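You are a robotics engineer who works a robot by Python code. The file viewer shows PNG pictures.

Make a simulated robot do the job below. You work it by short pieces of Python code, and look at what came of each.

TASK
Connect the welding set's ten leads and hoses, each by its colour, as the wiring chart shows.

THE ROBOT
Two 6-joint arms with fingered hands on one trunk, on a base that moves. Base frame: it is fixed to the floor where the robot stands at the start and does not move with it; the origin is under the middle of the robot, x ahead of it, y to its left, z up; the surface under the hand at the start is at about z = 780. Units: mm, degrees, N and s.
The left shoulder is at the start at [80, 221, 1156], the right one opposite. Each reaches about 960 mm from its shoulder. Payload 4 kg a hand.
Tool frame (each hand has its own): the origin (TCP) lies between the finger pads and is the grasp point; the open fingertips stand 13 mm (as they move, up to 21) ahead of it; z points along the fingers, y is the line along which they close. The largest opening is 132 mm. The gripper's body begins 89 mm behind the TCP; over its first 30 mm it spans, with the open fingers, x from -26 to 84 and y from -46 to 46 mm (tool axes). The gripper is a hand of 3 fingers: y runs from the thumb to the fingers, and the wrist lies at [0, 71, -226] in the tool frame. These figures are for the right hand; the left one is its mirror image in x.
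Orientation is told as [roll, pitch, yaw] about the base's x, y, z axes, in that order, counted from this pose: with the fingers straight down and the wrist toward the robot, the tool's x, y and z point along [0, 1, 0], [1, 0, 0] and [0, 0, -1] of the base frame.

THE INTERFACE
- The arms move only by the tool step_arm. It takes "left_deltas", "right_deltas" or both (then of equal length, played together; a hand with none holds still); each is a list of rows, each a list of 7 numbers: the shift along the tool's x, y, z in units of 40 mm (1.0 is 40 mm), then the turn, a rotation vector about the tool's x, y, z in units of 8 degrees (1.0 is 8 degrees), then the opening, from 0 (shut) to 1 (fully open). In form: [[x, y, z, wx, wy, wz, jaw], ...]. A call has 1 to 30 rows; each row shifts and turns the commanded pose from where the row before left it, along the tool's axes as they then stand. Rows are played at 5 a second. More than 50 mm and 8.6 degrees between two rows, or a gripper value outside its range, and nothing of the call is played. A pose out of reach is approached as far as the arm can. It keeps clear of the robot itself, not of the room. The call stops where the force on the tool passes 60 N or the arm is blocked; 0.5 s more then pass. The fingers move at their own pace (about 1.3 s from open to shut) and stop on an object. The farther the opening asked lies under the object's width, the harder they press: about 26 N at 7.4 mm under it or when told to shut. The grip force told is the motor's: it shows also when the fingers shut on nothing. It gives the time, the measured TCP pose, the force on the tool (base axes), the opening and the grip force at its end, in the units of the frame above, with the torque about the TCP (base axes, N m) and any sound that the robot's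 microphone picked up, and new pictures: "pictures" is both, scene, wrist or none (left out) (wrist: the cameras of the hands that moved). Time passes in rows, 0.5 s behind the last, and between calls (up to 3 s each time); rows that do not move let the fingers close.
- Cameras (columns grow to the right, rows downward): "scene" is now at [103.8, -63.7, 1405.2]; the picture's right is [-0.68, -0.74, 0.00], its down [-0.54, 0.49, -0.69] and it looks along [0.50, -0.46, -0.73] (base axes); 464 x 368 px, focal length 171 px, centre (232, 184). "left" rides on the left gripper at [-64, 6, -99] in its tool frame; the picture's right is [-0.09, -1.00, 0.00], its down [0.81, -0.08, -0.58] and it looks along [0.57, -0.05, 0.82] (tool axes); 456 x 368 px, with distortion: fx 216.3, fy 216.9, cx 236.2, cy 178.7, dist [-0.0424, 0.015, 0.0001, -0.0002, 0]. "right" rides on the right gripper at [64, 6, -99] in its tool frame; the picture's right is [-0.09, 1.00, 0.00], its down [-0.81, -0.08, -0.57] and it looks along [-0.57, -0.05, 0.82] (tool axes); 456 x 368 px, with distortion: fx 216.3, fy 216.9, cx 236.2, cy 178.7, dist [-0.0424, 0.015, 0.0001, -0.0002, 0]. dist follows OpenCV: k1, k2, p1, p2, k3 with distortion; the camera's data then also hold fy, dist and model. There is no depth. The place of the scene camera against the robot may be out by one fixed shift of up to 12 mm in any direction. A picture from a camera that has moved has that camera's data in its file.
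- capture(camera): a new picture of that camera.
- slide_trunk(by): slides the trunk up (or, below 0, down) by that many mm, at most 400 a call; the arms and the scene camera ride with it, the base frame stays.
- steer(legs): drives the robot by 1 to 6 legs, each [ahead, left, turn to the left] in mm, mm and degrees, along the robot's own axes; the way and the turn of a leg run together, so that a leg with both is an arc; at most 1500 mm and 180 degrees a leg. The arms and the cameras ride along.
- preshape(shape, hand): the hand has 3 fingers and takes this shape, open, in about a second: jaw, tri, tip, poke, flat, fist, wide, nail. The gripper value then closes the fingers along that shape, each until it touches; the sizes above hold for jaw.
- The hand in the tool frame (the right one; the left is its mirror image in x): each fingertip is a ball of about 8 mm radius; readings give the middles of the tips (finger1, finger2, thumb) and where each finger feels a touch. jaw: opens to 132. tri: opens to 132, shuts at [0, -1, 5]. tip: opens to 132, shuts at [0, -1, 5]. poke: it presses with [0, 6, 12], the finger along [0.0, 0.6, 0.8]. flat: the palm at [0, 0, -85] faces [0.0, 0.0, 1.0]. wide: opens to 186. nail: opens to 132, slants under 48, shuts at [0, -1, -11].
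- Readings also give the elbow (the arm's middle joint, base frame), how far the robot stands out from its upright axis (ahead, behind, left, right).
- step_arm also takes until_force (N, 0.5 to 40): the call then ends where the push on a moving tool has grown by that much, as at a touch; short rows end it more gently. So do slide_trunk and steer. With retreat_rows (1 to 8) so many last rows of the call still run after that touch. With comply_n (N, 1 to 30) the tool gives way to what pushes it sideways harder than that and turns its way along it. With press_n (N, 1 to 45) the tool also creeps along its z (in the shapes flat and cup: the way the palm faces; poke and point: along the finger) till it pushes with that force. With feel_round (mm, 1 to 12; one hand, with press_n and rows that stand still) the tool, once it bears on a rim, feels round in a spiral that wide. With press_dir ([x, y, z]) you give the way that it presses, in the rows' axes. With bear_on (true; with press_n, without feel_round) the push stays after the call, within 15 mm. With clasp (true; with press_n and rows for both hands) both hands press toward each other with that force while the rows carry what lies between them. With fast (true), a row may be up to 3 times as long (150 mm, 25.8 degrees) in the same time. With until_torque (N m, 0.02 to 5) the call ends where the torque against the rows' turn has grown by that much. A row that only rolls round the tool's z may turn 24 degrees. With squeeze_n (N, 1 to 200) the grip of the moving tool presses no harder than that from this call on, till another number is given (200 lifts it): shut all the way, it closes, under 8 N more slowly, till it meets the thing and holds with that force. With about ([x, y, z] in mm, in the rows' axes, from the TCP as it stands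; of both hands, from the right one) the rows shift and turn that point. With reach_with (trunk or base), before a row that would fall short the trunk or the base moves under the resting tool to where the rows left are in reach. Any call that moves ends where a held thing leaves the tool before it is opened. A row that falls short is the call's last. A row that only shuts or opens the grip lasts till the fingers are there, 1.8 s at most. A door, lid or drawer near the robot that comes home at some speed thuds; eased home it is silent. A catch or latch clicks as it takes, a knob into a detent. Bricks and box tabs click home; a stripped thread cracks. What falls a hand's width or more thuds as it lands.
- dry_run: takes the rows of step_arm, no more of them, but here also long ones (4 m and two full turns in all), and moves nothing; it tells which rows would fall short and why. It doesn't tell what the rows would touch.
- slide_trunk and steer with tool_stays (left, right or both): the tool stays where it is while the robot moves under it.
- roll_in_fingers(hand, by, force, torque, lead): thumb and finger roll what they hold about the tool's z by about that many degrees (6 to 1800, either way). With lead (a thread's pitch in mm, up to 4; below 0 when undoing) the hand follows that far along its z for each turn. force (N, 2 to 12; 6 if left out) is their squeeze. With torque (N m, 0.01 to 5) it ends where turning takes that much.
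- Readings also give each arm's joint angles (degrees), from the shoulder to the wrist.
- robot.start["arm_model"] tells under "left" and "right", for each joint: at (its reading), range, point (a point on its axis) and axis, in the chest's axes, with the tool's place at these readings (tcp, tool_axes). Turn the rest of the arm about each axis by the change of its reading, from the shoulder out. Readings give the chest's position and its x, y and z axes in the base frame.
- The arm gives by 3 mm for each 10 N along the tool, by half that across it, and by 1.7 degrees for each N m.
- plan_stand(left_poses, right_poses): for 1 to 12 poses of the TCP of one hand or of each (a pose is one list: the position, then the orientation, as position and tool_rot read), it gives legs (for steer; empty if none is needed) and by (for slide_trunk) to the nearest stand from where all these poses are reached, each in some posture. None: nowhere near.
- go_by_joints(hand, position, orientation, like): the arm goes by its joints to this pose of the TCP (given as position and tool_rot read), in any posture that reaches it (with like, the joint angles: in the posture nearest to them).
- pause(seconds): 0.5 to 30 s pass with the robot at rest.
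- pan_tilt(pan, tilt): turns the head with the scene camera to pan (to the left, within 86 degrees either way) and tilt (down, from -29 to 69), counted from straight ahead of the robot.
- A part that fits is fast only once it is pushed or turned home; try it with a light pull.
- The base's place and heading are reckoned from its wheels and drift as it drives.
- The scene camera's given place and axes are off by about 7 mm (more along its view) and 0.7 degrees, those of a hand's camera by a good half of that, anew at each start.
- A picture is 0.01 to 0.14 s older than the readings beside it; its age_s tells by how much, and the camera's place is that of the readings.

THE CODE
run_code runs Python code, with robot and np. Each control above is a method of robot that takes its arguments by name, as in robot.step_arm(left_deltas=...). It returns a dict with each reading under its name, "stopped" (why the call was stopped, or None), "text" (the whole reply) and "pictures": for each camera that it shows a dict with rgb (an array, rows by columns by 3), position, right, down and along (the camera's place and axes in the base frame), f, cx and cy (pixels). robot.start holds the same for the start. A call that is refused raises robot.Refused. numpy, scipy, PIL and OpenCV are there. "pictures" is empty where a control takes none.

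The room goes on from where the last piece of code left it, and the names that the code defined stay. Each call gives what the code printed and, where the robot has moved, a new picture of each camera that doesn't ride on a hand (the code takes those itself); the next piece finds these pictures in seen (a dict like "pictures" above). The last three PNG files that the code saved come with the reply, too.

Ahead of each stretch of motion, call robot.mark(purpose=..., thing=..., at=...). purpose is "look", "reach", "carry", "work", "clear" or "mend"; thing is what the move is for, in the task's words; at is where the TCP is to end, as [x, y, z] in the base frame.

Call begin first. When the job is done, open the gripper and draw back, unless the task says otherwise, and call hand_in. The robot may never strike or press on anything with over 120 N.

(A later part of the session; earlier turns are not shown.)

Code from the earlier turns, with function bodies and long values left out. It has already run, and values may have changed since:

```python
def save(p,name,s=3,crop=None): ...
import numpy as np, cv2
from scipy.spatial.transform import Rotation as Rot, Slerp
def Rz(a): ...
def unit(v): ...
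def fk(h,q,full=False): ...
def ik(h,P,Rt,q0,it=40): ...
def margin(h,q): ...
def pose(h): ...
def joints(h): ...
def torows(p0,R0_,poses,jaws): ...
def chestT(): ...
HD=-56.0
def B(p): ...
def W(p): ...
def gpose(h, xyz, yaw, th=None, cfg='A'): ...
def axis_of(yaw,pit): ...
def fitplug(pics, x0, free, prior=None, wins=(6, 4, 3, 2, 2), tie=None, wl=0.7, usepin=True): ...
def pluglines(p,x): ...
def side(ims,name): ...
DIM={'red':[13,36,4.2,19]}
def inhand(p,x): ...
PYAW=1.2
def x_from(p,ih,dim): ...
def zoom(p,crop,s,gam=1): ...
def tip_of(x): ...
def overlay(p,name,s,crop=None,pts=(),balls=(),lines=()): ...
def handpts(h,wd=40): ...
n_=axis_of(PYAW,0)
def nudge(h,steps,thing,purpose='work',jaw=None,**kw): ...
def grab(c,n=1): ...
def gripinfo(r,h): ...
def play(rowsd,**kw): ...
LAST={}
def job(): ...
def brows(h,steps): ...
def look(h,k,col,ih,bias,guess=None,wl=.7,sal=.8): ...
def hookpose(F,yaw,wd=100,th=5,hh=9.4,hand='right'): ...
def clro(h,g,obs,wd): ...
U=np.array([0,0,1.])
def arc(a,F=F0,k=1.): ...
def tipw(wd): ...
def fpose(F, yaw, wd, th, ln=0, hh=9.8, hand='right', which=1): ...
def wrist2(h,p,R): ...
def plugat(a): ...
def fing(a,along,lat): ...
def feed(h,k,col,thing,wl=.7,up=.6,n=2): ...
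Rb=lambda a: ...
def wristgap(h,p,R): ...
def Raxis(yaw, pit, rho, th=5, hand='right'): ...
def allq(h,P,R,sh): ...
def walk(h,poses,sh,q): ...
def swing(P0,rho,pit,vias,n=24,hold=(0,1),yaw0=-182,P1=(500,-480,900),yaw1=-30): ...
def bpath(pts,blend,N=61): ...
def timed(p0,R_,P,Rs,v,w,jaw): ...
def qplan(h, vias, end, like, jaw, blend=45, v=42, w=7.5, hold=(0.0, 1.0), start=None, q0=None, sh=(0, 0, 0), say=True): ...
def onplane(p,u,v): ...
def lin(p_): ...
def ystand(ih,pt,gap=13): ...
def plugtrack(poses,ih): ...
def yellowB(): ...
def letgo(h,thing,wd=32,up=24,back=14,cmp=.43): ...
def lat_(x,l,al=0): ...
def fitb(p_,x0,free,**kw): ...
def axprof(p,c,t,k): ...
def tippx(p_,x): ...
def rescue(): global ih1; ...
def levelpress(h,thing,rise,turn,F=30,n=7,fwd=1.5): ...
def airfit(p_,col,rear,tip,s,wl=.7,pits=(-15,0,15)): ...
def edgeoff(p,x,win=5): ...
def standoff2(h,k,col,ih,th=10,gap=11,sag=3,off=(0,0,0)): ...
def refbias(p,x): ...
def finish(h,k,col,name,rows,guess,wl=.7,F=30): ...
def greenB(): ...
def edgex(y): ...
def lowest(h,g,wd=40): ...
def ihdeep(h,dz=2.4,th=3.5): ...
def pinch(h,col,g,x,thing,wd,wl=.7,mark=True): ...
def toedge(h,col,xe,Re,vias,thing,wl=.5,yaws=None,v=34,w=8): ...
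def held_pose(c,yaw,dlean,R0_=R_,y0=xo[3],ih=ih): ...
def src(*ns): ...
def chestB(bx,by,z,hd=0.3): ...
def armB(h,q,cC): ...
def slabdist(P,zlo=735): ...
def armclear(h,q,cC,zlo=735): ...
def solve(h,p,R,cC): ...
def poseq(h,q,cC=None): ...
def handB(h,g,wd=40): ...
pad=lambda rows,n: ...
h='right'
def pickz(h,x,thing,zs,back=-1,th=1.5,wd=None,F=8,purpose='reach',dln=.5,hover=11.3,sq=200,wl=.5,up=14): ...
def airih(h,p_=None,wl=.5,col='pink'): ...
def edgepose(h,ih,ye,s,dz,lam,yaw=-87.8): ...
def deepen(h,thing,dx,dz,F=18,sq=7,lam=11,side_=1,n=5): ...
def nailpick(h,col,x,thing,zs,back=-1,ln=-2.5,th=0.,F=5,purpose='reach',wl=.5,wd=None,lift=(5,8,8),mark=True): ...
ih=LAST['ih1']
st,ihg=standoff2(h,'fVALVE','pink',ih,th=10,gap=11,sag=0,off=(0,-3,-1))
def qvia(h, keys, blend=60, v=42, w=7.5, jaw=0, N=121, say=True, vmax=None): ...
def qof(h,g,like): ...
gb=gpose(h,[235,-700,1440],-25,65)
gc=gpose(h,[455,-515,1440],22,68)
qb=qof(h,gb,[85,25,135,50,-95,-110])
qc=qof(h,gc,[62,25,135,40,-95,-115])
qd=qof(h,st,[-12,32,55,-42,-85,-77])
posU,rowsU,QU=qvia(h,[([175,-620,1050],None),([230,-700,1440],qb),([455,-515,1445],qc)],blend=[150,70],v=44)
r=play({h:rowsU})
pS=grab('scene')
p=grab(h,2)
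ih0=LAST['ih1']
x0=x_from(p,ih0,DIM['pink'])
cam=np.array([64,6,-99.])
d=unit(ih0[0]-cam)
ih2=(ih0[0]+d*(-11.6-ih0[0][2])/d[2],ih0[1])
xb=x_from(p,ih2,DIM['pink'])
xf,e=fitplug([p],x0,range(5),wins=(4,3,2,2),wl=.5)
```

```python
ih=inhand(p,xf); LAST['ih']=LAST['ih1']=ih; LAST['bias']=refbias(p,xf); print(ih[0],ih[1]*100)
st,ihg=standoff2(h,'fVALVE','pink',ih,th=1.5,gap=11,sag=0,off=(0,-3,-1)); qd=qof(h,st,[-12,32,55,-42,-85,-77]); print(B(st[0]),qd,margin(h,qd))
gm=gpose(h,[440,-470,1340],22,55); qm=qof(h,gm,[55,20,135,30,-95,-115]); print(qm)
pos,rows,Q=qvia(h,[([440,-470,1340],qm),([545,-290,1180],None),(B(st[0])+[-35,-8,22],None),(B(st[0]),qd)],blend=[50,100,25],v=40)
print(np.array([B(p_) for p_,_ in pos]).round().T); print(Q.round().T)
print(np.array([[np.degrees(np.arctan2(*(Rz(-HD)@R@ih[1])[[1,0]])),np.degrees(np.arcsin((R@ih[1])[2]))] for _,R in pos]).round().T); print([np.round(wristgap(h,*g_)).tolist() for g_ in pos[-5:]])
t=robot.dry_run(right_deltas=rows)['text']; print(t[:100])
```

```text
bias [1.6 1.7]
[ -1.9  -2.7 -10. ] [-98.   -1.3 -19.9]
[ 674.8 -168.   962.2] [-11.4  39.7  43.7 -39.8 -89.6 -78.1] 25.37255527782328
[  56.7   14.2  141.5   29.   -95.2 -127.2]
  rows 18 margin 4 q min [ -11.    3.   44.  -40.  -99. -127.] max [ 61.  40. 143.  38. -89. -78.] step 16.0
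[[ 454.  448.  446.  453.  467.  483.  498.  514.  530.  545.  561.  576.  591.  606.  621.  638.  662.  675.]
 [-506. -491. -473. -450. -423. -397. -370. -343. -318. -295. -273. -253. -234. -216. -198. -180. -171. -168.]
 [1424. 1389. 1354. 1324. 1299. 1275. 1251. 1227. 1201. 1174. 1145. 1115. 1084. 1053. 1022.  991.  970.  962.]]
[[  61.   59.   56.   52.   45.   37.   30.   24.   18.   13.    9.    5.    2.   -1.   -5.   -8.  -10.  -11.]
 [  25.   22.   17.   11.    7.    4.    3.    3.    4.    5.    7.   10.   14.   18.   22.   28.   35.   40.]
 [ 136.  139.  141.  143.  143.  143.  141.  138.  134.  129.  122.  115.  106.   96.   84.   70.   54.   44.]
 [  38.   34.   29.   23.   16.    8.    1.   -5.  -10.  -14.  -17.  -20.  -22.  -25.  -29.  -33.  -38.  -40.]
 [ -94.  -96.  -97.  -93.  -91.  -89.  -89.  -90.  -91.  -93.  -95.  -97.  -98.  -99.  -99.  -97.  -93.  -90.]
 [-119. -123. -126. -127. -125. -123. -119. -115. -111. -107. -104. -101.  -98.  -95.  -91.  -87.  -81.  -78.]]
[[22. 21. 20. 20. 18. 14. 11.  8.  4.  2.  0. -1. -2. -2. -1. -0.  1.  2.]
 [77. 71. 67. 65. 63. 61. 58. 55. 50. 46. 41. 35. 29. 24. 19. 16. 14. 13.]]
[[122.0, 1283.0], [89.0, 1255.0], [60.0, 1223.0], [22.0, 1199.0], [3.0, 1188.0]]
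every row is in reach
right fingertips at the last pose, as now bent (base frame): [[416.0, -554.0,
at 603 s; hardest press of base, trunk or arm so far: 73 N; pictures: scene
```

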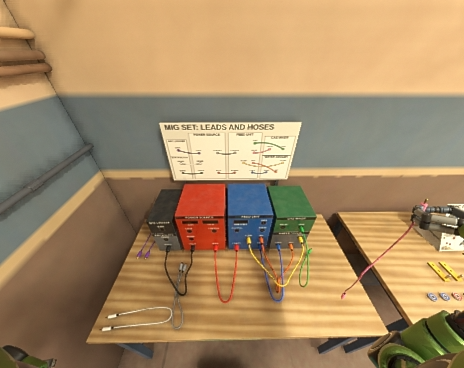

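```python
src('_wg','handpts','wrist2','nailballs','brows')
P_,R_=handpts('right',14); print(np.c_[P_,R_].round().T)
pS=grab('scene',3); zoom(pS,(400,185,464,245),16).save('a.png')
q=joints(h); _,_,pts,axs=fk(h,q,True); pt,Rt=fk(h,q); print([(Rt.T@(a-pt)).round() for a in pts[3:]],[(Rt.T@a).round(2) for a in axs[3:]])
```

```text
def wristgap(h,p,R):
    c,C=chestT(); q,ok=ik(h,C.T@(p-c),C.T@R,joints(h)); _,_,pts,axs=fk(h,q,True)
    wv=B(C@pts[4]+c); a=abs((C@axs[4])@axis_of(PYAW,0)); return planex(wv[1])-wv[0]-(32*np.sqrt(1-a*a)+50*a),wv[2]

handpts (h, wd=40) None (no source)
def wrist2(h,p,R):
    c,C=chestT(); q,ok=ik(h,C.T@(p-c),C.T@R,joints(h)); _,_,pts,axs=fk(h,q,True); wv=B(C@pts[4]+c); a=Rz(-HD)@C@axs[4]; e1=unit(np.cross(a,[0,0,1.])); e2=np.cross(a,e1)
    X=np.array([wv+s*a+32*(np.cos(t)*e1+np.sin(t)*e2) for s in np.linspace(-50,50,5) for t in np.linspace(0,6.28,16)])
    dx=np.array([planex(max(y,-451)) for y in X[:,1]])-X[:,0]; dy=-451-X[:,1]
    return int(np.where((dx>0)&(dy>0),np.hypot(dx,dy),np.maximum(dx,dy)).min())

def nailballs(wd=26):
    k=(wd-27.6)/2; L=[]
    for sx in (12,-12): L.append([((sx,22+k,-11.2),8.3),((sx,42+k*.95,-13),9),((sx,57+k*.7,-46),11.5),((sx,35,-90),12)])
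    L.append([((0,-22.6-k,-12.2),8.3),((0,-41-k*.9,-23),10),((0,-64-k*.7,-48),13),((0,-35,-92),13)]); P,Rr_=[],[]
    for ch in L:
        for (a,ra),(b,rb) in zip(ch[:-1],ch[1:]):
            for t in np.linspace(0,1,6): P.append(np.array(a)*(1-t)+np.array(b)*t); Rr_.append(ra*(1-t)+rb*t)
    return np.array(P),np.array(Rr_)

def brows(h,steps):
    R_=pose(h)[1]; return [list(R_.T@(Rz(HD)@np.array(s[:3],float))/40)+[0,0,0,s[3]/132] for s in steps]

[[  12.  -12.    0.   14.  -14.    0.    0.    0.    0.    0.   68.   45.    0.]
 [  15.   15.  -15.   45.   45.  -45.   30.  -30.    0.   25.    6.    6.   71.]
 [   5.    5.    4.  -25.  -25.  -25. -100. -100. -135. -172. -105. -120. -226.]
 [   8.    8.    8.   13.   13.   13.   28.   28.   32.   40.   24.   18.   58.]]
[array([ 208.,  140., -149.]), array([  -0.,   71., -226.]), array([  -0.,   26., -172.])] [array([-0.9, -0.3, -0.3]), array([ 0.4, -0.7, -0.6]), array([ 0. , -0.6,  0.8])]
at 603 s; hardest press of base, trunk or arm so far: 73 N; pictures: a.png
```

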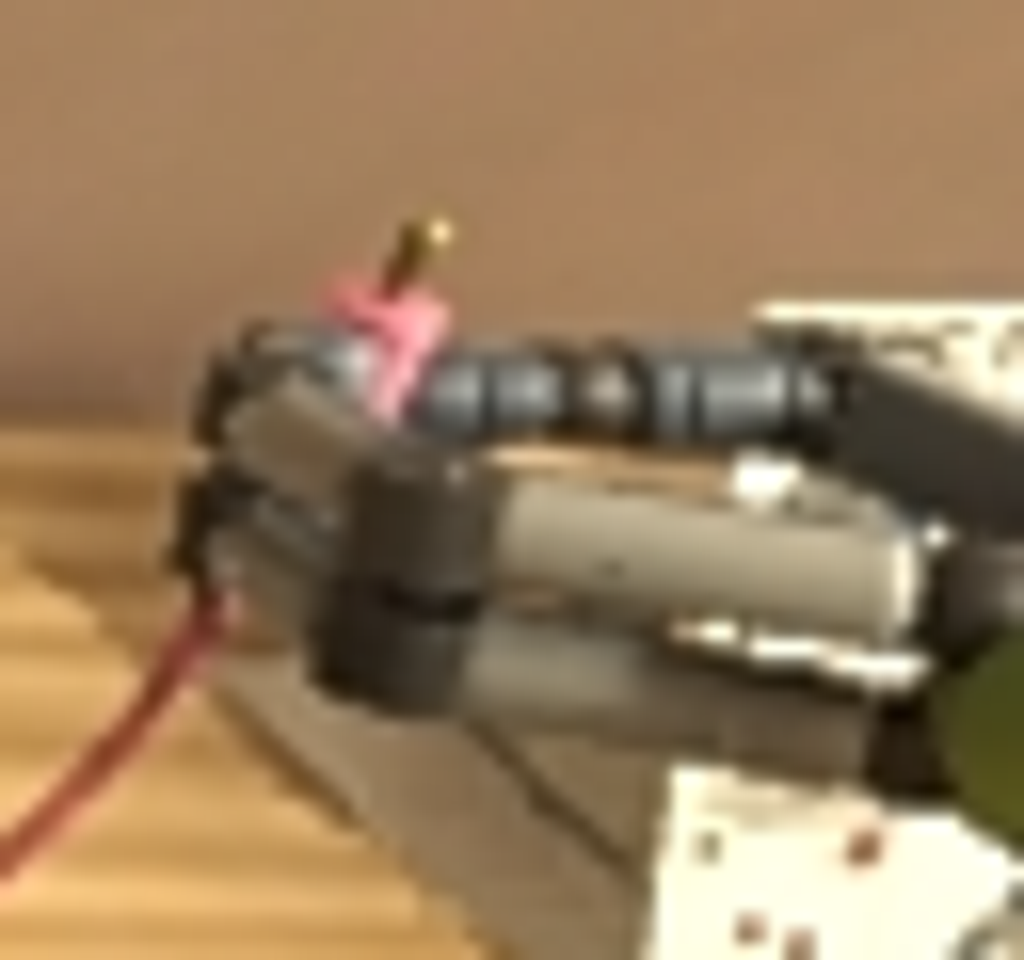

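```python
st,ihg=standoff2(h,'fVALVE','pink',ih,th=2.5,gap=10,sag=0,off=(0,-3,-1)); qd=qof(h,st,[-12,32,55,-42,-85,-77])
pos,rows,Q=qvia(h,[([440,-470,1340],qm),([545,-290,1180],None),(B(st[0])+[-38,-8,22],None),(B(st[0]),qd)],blend=[50,100,25],v=34)
robot.mark(purpose='carry',thing='pink plug to feed unit VALVE',at=st[0].round().tolist())
r=play({h:rows}); gripinfo(r,h)
if not r['stopped']:
    p,x,ih1,sc,dB,ok=look(h,'fVALVE','pink',LAST['ih'],LAST['bias'],ih,.5); print(ok)
    xf,e=fitplug([p],x,range(5),wins=(3,2,2),wl=.5); print(inhand(p,xf),e,sc-tip_of(xf))
    overlay(p,None,7,(185,135,290,275),lines=LAST['pics'][-1][1]).save('a.png')
pS=grab('scene',2); zoom(pS,(220,200,400,350),6).save('b.png')
```

```text
rows 21 margin 4 q min [ -11.    3.   45.  -40.  -98. -127.] max [ 61.  39. 143.  38. -88. -78.] step 14.0
t 608.8 stopped: None {}
  right [413.6, -572.1, 966.9] [-2.3, 0.0, 37.1] F [-0.1, 0.9, 0.6] M [-0.03, 0.02, 0.0] w 9.4 g 26.3 q [-11.4  36.2  51.1 -39.8 -91.6 -80. ]
  >> right_touch: [[9.3, 5.2, -6.7], [-11.5, 5.1, -13.2], [-0.4, -7.7, -12.1]]
  >> right joints allow a turn about the tool's z of: [40.0, -80.0]
  >> hardest press of base, trunk or arm so far: 73 N
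  >> stops so far: 2
  t 608.8 width 9.4 tips [[12.7, 11.4, -11.7], [-12.5, 10.9, -11.9], [0.2, -12.6, -12.7]] touch [[9.3, 5.2, -6.7], [-11.5, 5.1, -13.2], [-0.4, -7.7, -12.1]] F [-0.8  0.4  0.6] M [-3. -1.  0.]
  held [ 672.6 -171.2  976.6    1.3   15.4] err 0.27 tip [ 704.5 -170.5  985.3] in hand [ -1.9  -2.9 -10. ] dpitch 1.5 res [ 0.   0.  -0.1 -0.4  0.1]
  socket [ 719.5 -171.4  980.2] ring err 0.10 n 87 to go [15.  -0.9 -5.2]
True
(array([ -0.6,  -2.7, -11.6]), array([-1. , -0. , -0.2])) 0.18031417691648632 [16.5 -1.  -6.8]
at 609 s; hardest press of base, trunk or arm so far: 73 N; pictures: scene, a.png, b.png
```

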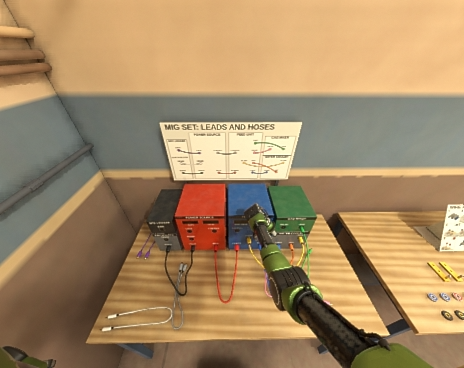

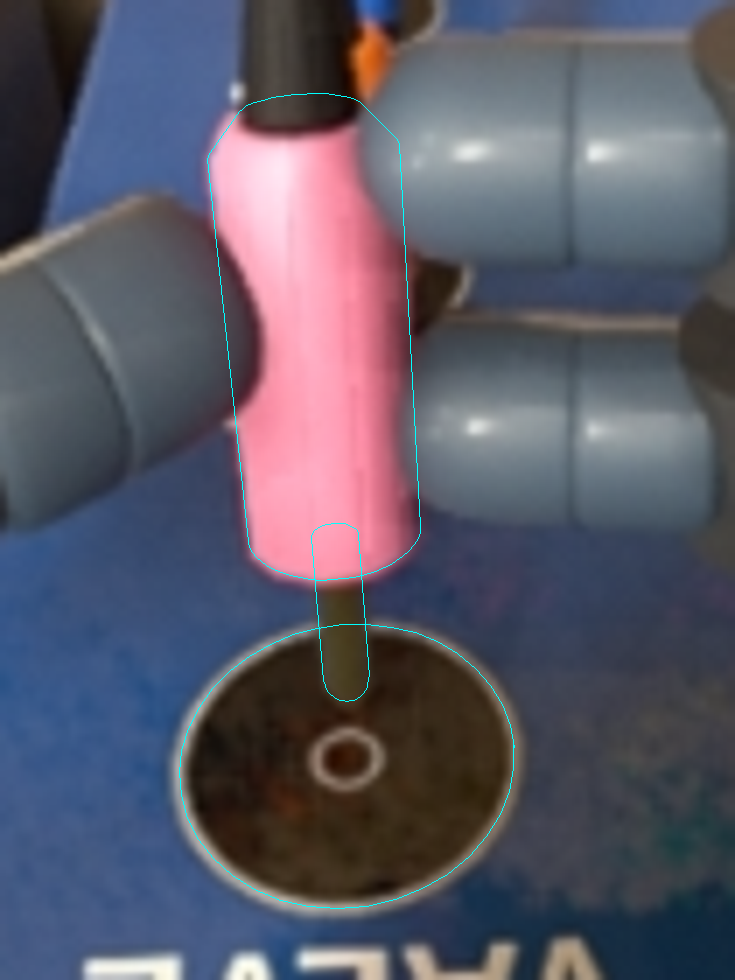

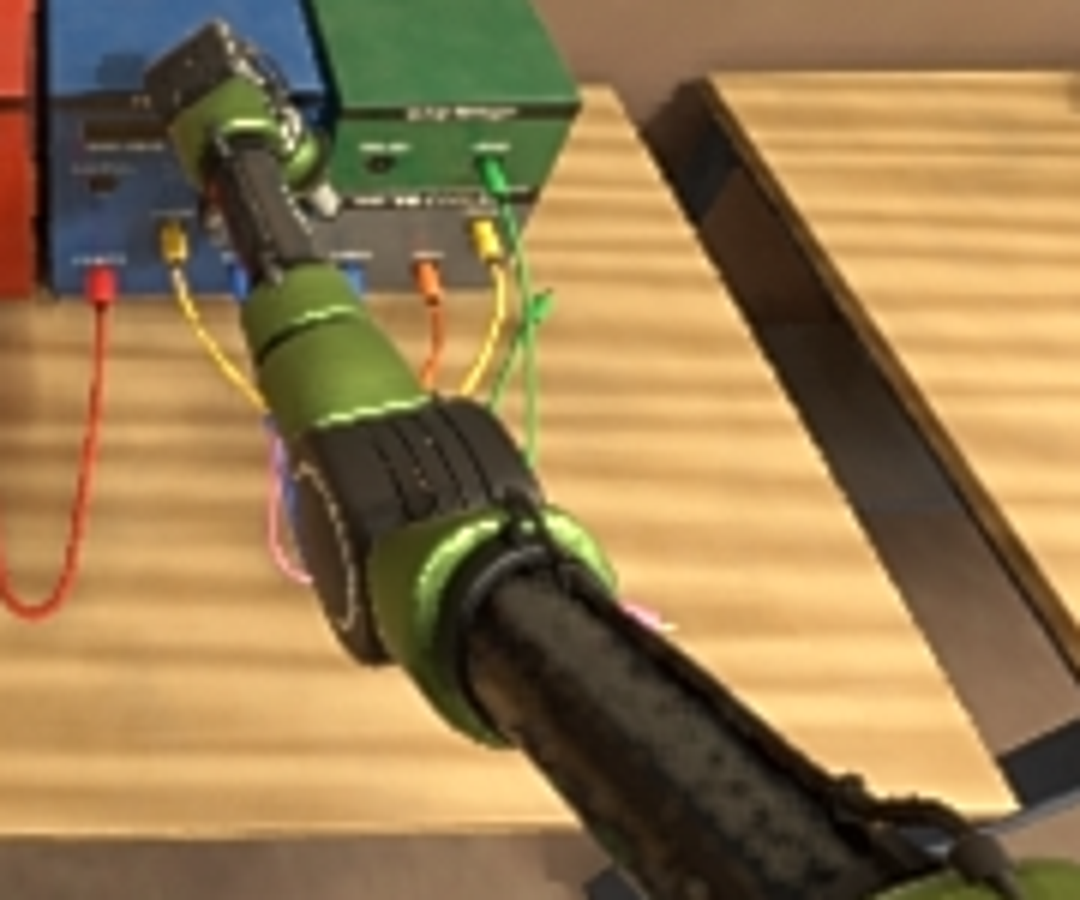

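```python
nb=Rz(-HD)@n_; d_=.5*(dB+sc-tip_of(xf)); L=d_@nb; lat=d_-L*nb
r=nudge(h,[lat+nb*(L-5),nb*3,nb*2.5,nb*2.5,nb*2],'pink plug into feed unit VALVE',purpose='carry',until_force=3.5); gripinfo(r,h)
p,x,ih1,sc,dB,ok=look(h,'fVALVE','pink',LAST['ih'],LAST['bias'],LAST['ih1'],.5); print(ok)
overlay(p,None,8,(195,135,280,265),lines=LAST['pics'][-1][1][:2]).save('a.png'); zoom(p,(205,205,265,255),14,.55).save('b.png')
```

```text
t 610.5 stopped: stopped in row 5 (right hand): the force on the tool changed by as much as was asked; the commanded pose now lies on the row's line, as far along as the tool got {}
  right [422.8, -584.3, 959.0] [-2.4, 0.0, 37.0] F [-2.1, 2.0, -0.2] M [-0.07, -0.01, 0.01] w 9.4 g 25.9 q [-11.1  40.7  41.8 -39.8 -87.7 -77.1]
  >> right_touch: [[9.4, 5.2, -6.5], [-11.1, 5.2, -12.9], [-0.4, -7.2, -11.5]]
  >> right joints allow a turn about the tool's z of: [20.0, -80.0]
  >> hardest press of base, trunk or arm so far: 73 N
  >> stops so far: 2
  >> stopped in row 5 (right hand): the force on the tool changed by as much as was asked; the commanded pose now lies on the row's line, as far along as the tool got
  went [15.2  0.9 -7.5] F [-2.8 -0.6 -0.2] M [-3.1 -6.4  1. ]
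  t 610.5 width 9.4 tips [[12.7, 11.4, -11.7], [-12.5, 10.9, -11.9], [0.2, -12.6, -12.7]] touch [[9.4, 5.2, -6.5], [-11.1, 5.2, -12.9], [-0.4, -7.2, -11.5]] F [-2.8 -0.6 -0.2] M [-3. -6.  1.]
  held [ 688.2 -171.   968.9    1.2   18.1] err 0.20 tip [ 719.6 -170.3  979.1] in hand [ -1.9  -3.  -10. ] dpitch 4.2 res [-0.   0.  -0.1 -0.4  0.2]
  socket [ 719.6 -170.6  980.6] ring err 0.08 n 86 to go [-0.  -0.3  1.4]
True
at 610 s; hardest press of base, trunk or arm so far: 73 N; pictures: scene, a.png, b.png
```

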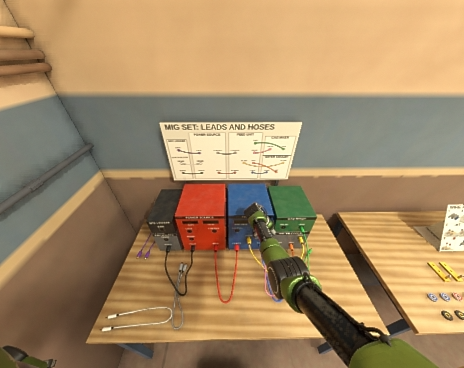

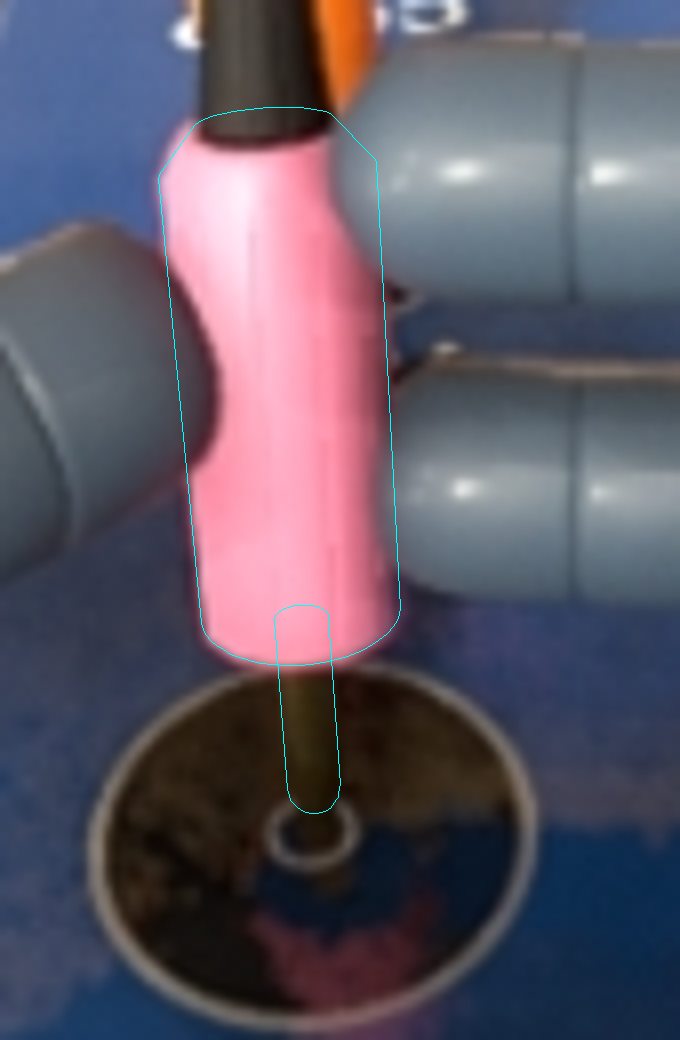

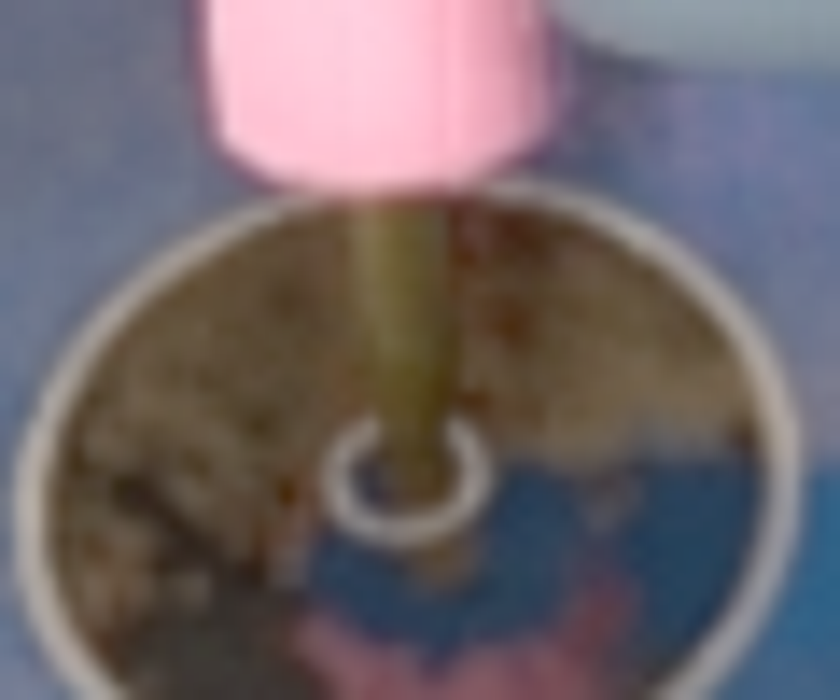

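```python
def lever(h,k,col,thing,steps,F=4,turn=0,sq=200,wl=.5,purpose='work'):
    p0,R_=pose(h); ax=np.cross(U,n_); S=np.cumsum(np.array(steps,float),0); n=len(S)
    poses=[(p0+Rz(HD)@s,Rot.from_rotvec(-ax*np.radians(turn*(i+1)/n)).as_matrix()@R_) for i,s in enumerate(S)]
    rows=torows(p0,R_,poses,[0]*n)+[[0]*7]
    robot.mark(purpose=purpose,thing=thing,at=(poses[-1][0]+4*n_).round().tolist())
    r=play({h:rows},press_n=F,press_dir=(R_.T@n_).tolist(),squeeze_n=sq); gripinfo(r,h); print('  went',Rz(-HD)@(pose(h)[0]-p0),r.get('heard'))
    if r['stopped'] or r[h+'_gripper_width']<3: return r,None
    o=look(h,k,col,LAST['ih'],LAST['bias'],LAST['ih1'],wl); return r,o
r,o=lever(h,'fVALVE','pink','pink plug into feed unit VALVE',[(0,-.4,1.2),(0,0,1),(0,0,1.3),(0,0,1.5)],F=3.5)
p=LAST['pics'][-1][0]; side([overlay(p,None,8,(195,135,280,265),lines=LAST['pics'][-1][1][:2]),zoom(p,(205,195,265,255),12,.55)],'a.png')
```

```text
t 612.0 stopped: None {}
  right [425.5, -585.6, 963.8] [-2.3, 0.1, 37.1] F [-1.8, 2.8, -1.9] M [0.0, 0.07, -0.02] w 9.3 g 25.9 q [-11.1  41.4  41.3 -39.8 -88.  -77.4]
  >> right_touch: [[9.3, 5.5, -7.5], [-11.8, 4.9, -11.3], [-0.1, -8.0, -11.9]]
  >> right joints allow a turn about the tool's z of: [20.0, -80.0]
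  >> hardest press of base, trunk or arm so far: 73 N
  >> stops so far: 2
  t 612.0 width 9.3 tips [[12.7, 11.4, -11.7], [-12.5, 10.9, -11.9], [0.2, -12.6, -12.7]] touch [[9.3, 5.5, -7.5], [-11.8, 4.9, -11.3], [-0.1, -8.0, -11.9]] F [-3.3  0.1 -1.9] M [-6.  4. -2.]
  went [2.2 2.1 5. ] None
  held [ 690.4 -170.3  973.2    0.6   13.4] err 0.30 tip [ 722.5 -169.9  980.8] in hand [-1.9 -3.1 -9.5] dpitch -0.4 res [ 0.   0.  -0.1 -0.3 -0. ]
  socket [ 719.1 -170.   980.1] ring err 0.09 n 76 to go [-3.4 -0.1 -0.7]
at 612 s; hardest press of base, trunk or arm so far: 73 N; pictures: scene, a.png
```

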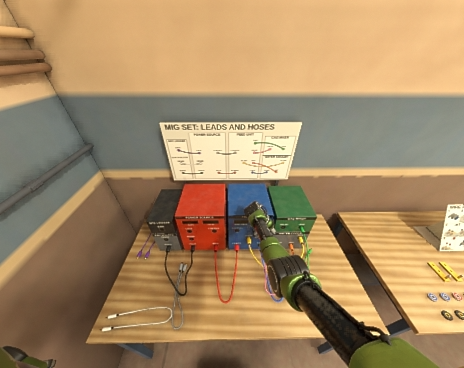

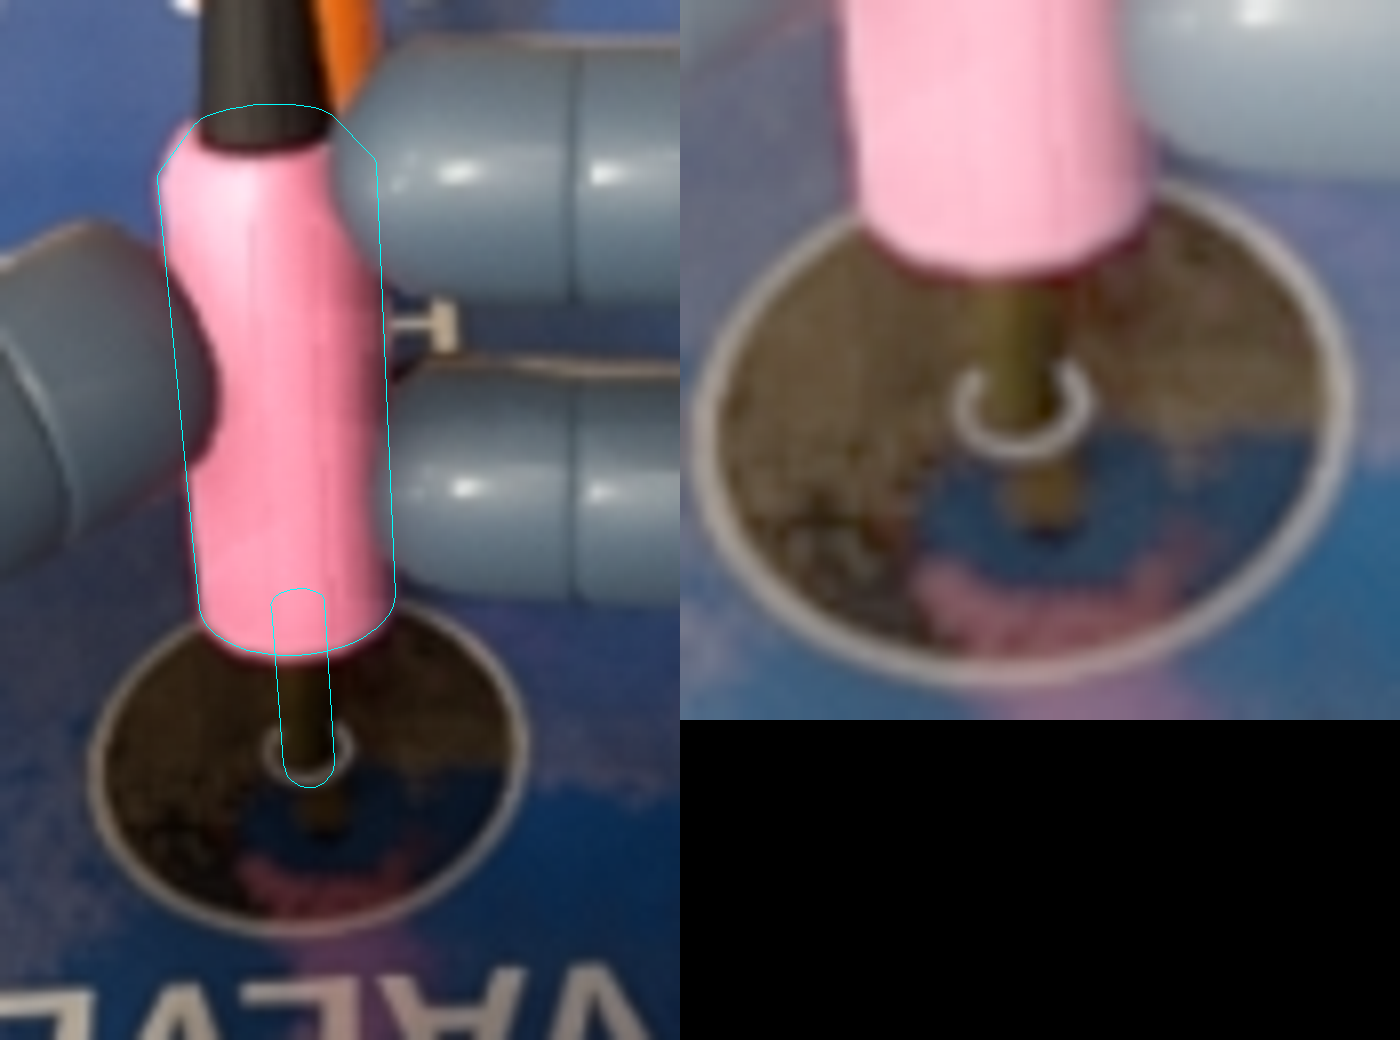

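```python
r,o=lever(h,'fVALVE','pink','pink plug into feed unit VALVE',[(0,-.5,2),(0,0,2),(0,0,2)],F=4.5,turn=2)
p=LAST['pics'][-1][0]; side([overlay(p,None,8,(195,135,280,265),lines=LAST['pics'][-1][1][:2]),zoom(p,(205,185,265,255),12,.55)],'a.png')
```

```text
t 613.1 stopped: None {}
  right [425.5, -587.4, 968.6] [-4.2, 0.1, 37.1] F [-0.7, 2.7, -3.5] M [0.08, 0.02, 0.03] w 9.1 g 26.1 q [-11.2  39.1  46.3 -40.2 -88.7 -77.9]
  >> right_touch: [[10.1, 5.4, -9.4], [-9.0, 3.4, -8.6], [-0.2, -8.1, -11.8]]
  >> right joints allow a turn about the tool's z of: [30.0, -80.0]
  >> hardest press of base, trunk or arm so far: 73 N
  >> stops so far: 2
  t 613.1 width 9.1 tips [[12.2, 10.2, -11.5], [-12.5, 10.9, -11.9], [0.2, -12.6, -12.7]] touch [[10.1, 5.4, -9.4], [-9.0, 3.4, -8.6], [-0.2, -8.1, -11.8]] F [-2.6  0.9 -3.5] M [3. 8. 3.]
  went [1.6 0.2 5. ] None
  held [ 691.5 -170.8  976.7    1.5    5.1] err 0.38 tip [ 724.4 -170.   979.7] in hand [-1.9 -3.2 -7.6] dpitch -10.6 res [ 0.  -0.   0.   0.2 -0.6]
  socket [ 719.7 -170.1  979.6] ring err 0.09 n 65 to go [-4.7 -0.1 -0.1]
at 613 s; hardest press of base, trunk or arm so far: 73 N; pictures: scene, a.png
```

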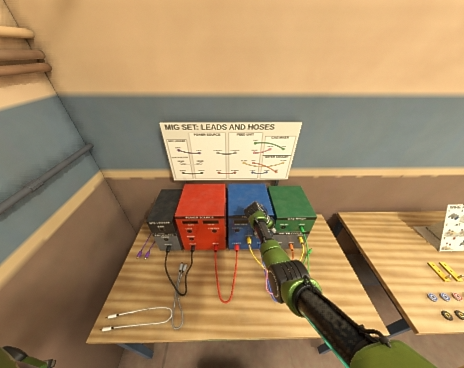

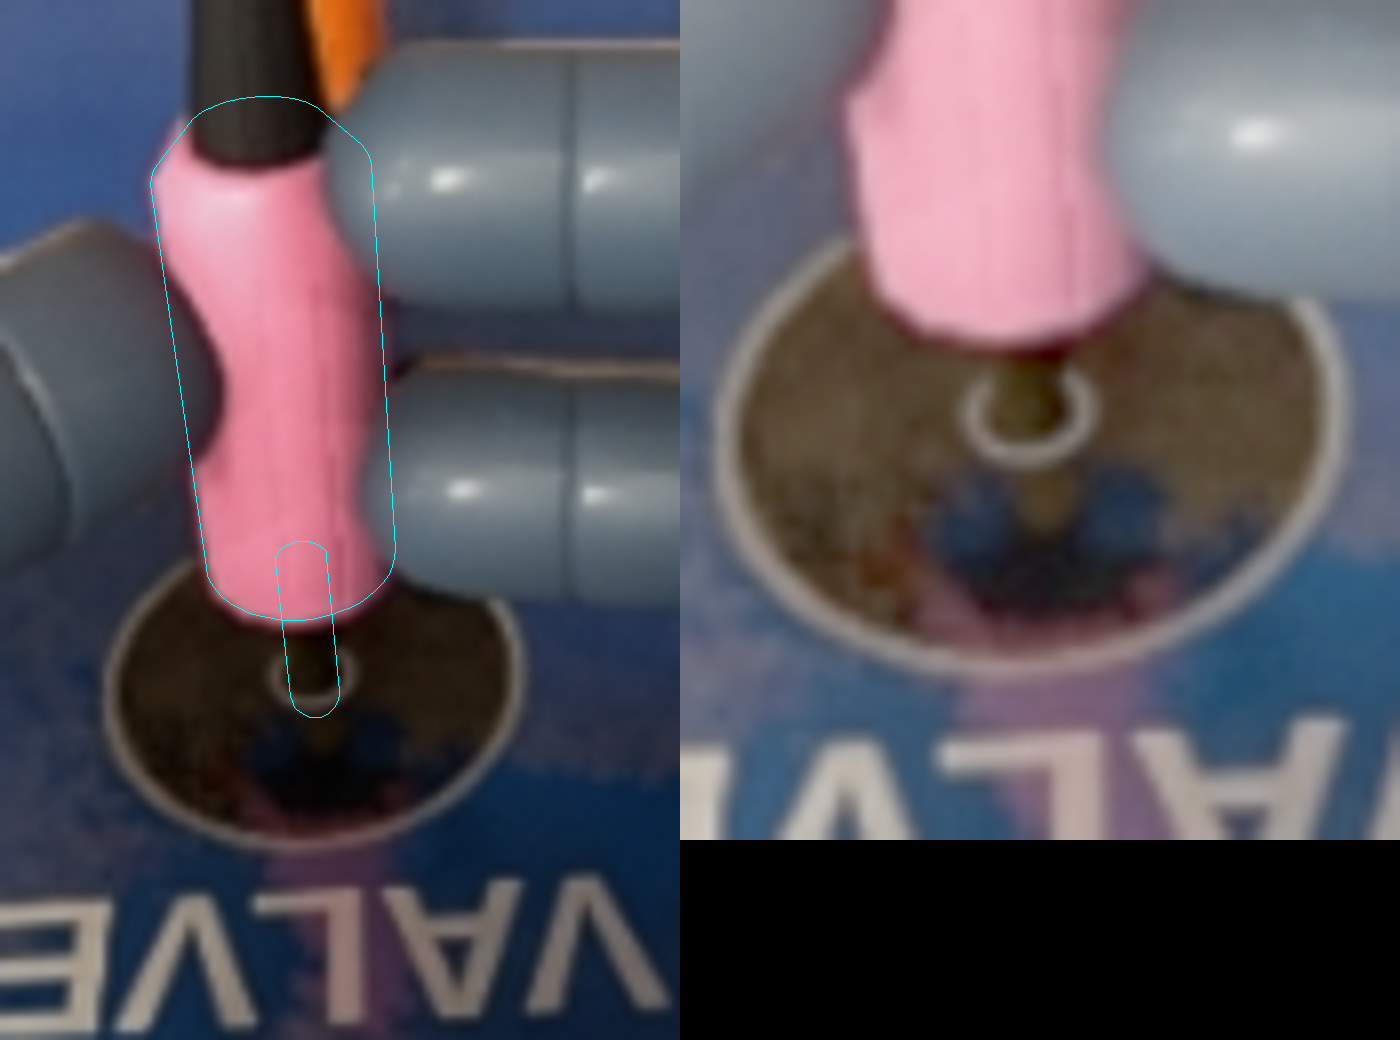

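```python
r,o=lever(h,'fVALVE','pink','pink plug into feed unit VALVE',[(.5,0,.1),(.5,0,0),(0,0,0),(0,0,0)],F=12,turn=3.5)
p=grab(h); side([overlay(p,None,8,(195,135,280,265),lines=LAST['pics'][-1][1][:2]),zoom(p,(205,175,265,255),12,.55)],'a.png')
```

```text
t 614.5 stopped: None {}
  right [427.2, -592.3, 969.4] [-7.5, 0.0, 37.0] F [-2.7, 5.5, -3.5] M [0.03, 0.04, -0.01] w 9.0 g 26.1 q [-11.2  37.4  49.1 -40.6 -87.  -76.4]
  >> right_touch: [[10.7, 5.4, -9.5], [-10.8, 4.1, -7.8], [-0.3, -7.9, -11.9]]
  >> right joints allow a turn about the tool's z of: [40.0, -80.0]
  >> hardest press of base, trunk or arm so far: 73 N
  >> stops so far: 2
  t 614.5 width 9.0 tips [[12.4, 10.0, -13.0], [-12.5, 10.9, -11.9], [0.2, -12.6, -12.7]] touch [[10.7, 5.4, -9.5], [-10.8, 4.1, -7.8], [-0.3, -7.9, -11.9]] F [-6.1  0.8 -3.5] M [-2.  5. -1.]
  went [ 5.2 -0.6  0.4] None
  held [ 696.6 -171.6  975.9    1.9    6.5] err 0.33 tip [ 729.4 -170.5  979.7] in hand [-1.8 -3.3 -7. ] dpitch -12.3 res [ 0.  -0.   0.   0.3 -0.7]
  socket [ 719.8 -170.5  979.5] ring err 0.09 n 59 to go [-9.6  0.  -0.2]
at 614 s; hardest press of base, trunk or arm so far: 73 N; pictures: scene, a.png
```

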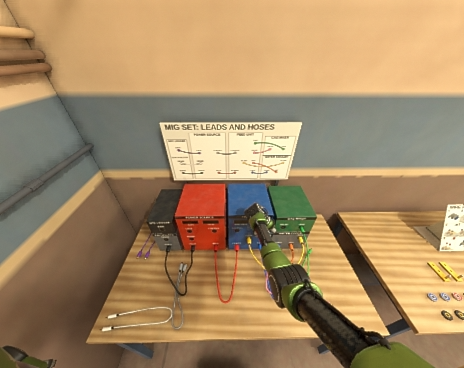

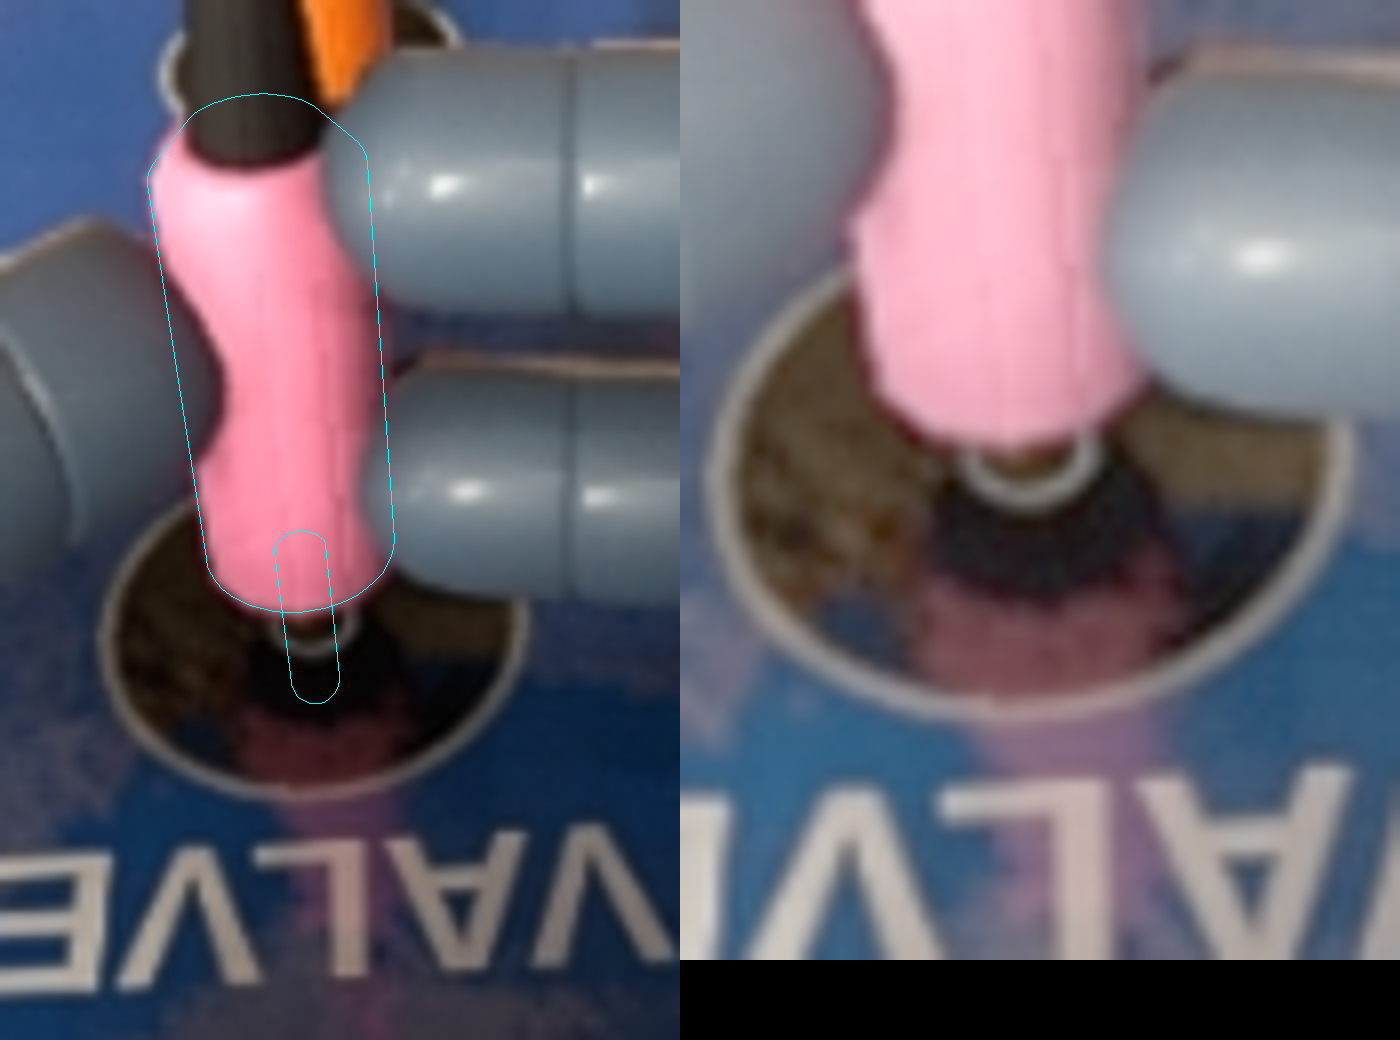

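```python
r,o=lever(h,'fVALVE','pink','pink plug into feed unit VALVE',[(.5,0,-.6),(.5,0,0),(0,0,0),(0,0,0),(0,0,0)],F=19)
p=grab(h); side([overlay(p,None,8,(195,135,280,265),lines=LAST['pics'][-1][1][:2]),zoom(p,(205,165,265,245),12,.55)],'a.png')
```

```text
t 616.1 stopped: None {}
  right [427.7, -594.1, 969.0] [-7.5, 0.0, 37.0] F [-11.6, 14.7, 1.0] M [-0.08, -0.1, -0.01] w 9.6 g 26.1 q [-11.1  38.6  46.7 -40.7 -86.2 -75.6]
  >> left_mean force: [-0.16, -0.17, -0.05]
  >> right_mean force: [-10.04, 14.22, 0.75]
  >> right_touch: [[11.9, 6.5, -11.4], [-10.9, 5.9, -10.0], [0.0, -6.8, -11.5]]
  >> right joints allow a turn about the tool's z of: [30.0, -80.0]
  >> hardest press of base, trunk or arm so far: 73 N
  >> stops so far: 2
  t 616.1 width 9.6 tips [[11.8, 11.8, -12.7], [-12.5, 10.9, -11.9], [0.2, -12.1, -14.0]] touch [[11.9, 6.5, -11.4], [-10.9, 5.9, -10.0], [0.0, -6.8, -11.5]] F [-18.7  -1.4   1. ] M [  4. -12.  -1.]
  went [ 1.4 -0.6  0.5] None
  held [ 698.6 -172.   974.7    2.3    8.3] err 0.39 tip [ 731.3 -170.7  979.5] in hand [-1.8 -3.2 -6. ] dpitch -10.7 res [ 0.  -0.   0.1  0.6 -0.6]
  socket [ 719.7 -170.6  979.6] ring err 0.09 n 64 to go [-11.6   0.1   0.1]
at 616 s; hardest press of base, trunk or arm so far: 73 N; pictures: scene, a.png
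```

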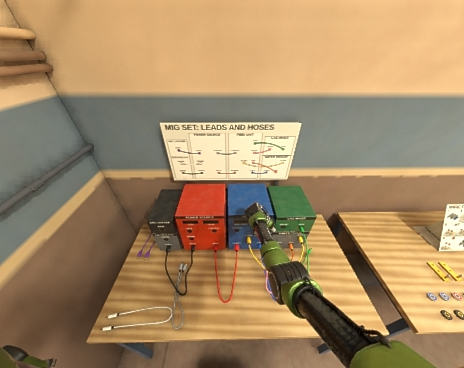

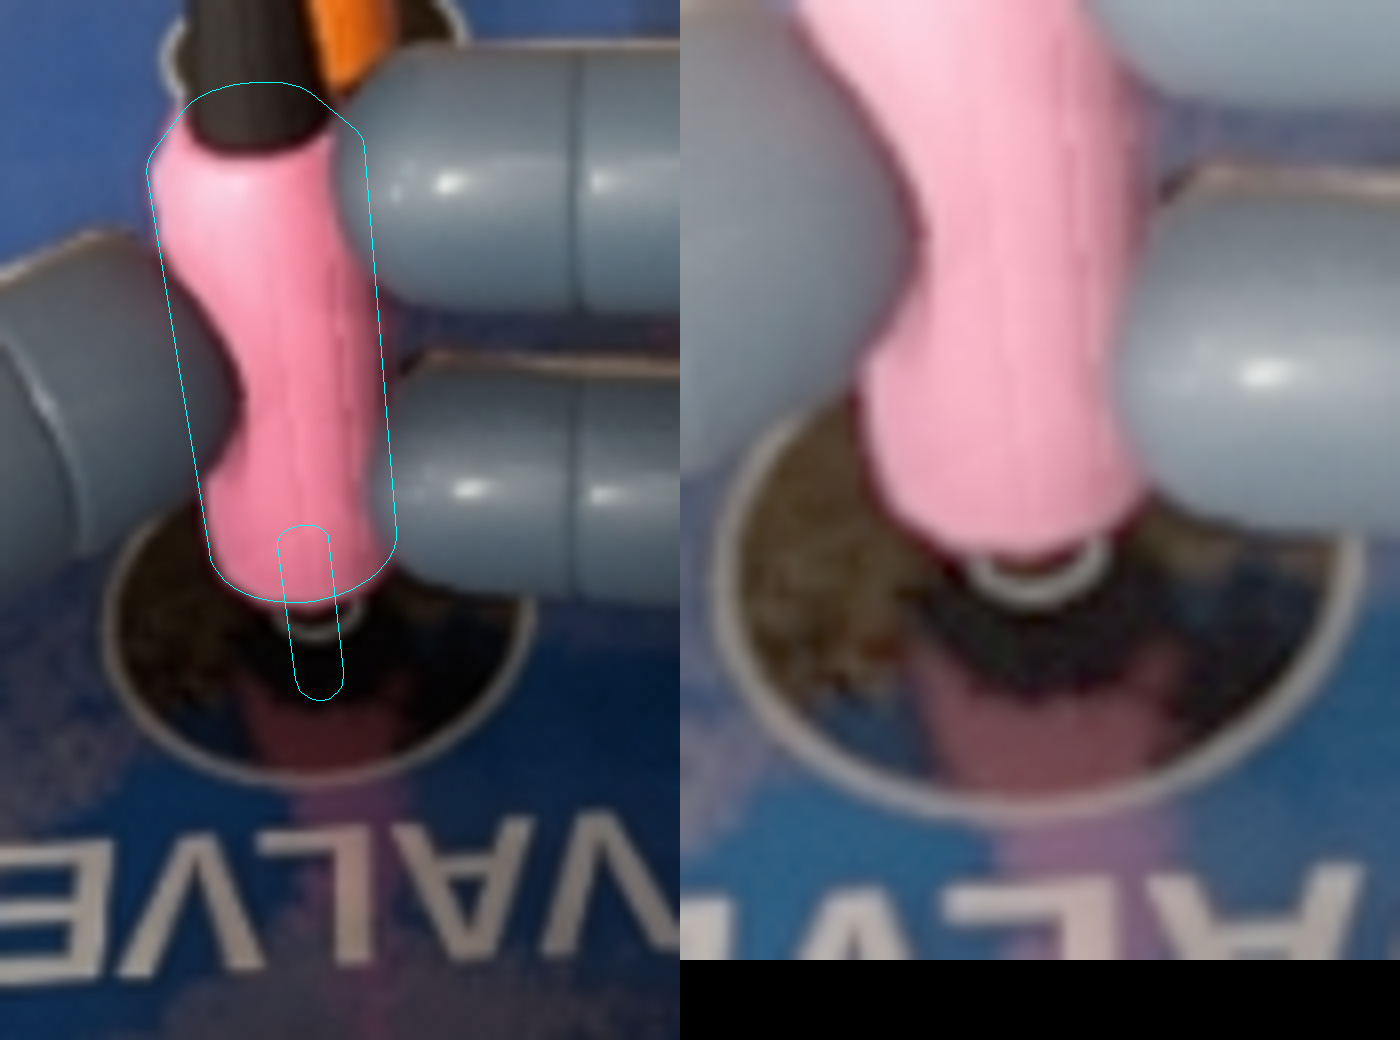

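```python
p0,R_=pose(h); rows=brows(h,[(0,0,.9,0),(0,0,.6,0)]+[(0,0,0,0)]*3)
robot.mark(purpose='work',thing='pink plug into feed unit VALVE',at=(p0+6*n_).round().tolist())
r=play({h:rows},press_n=29,press_dir=(R_.T@axis_of(PYAW,3)).tolist(),squeeze_n=200); gripinfo(r,h); print('  went',Rz(-HD)@(pose(h)[0]-p0),r.get('heard'))
p=grab(h); side([zoom(p,(195,135,280,265),8),zoom(p,(205,165,265,245),12,.55)],'a.png')
```

```text
t 617.7 stopped: None {'heard': 'snap'}
  right [432.1, -601.4, 969.7] [-7.7, 0.2, 36.9] F [-14.5, 17.8, 2.0] M [-0.18, -0.12, 0.06] w 10.1 g 25.9 q [-11.   40.9  42.7 -40.9 -84.9 -74.6]
  >> left_mean force: [0.13, -0.07, 0.24]
  >> right_mean force: [-11.73, 15.2, 0.75]
  >> right_touch: [[11.9, 5.3, -11.8], [-12.6, 5.5, -9.1], [0.0, -6.1, -13.8]]
  >> right joints allow a turn about the tool's z of: [20.0, -80.0]
  >> heard: snap
  >> hardest press of base, trunk or arm so far: 73 N
  >> stops so far: 2
  t 617.7 width 10.1 tips [[11.8, 11.8, -12.7], [-12.3, 10.1, -11.0], [-0.5, -11.0, -16.4]] touch [[11.9, 5.3, -11.8], [-12.6, 5.5, -9.1], [0.0, -6.1, -13.8]] F [-22.9  -2.1   2. ] M [ -0. -22.   6.]
  went [ 7.8 -0.7  1.3] snap
at 618 s; hardest press of base, trunk or arm so far: 73 N; pictures: scene, a.png
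```

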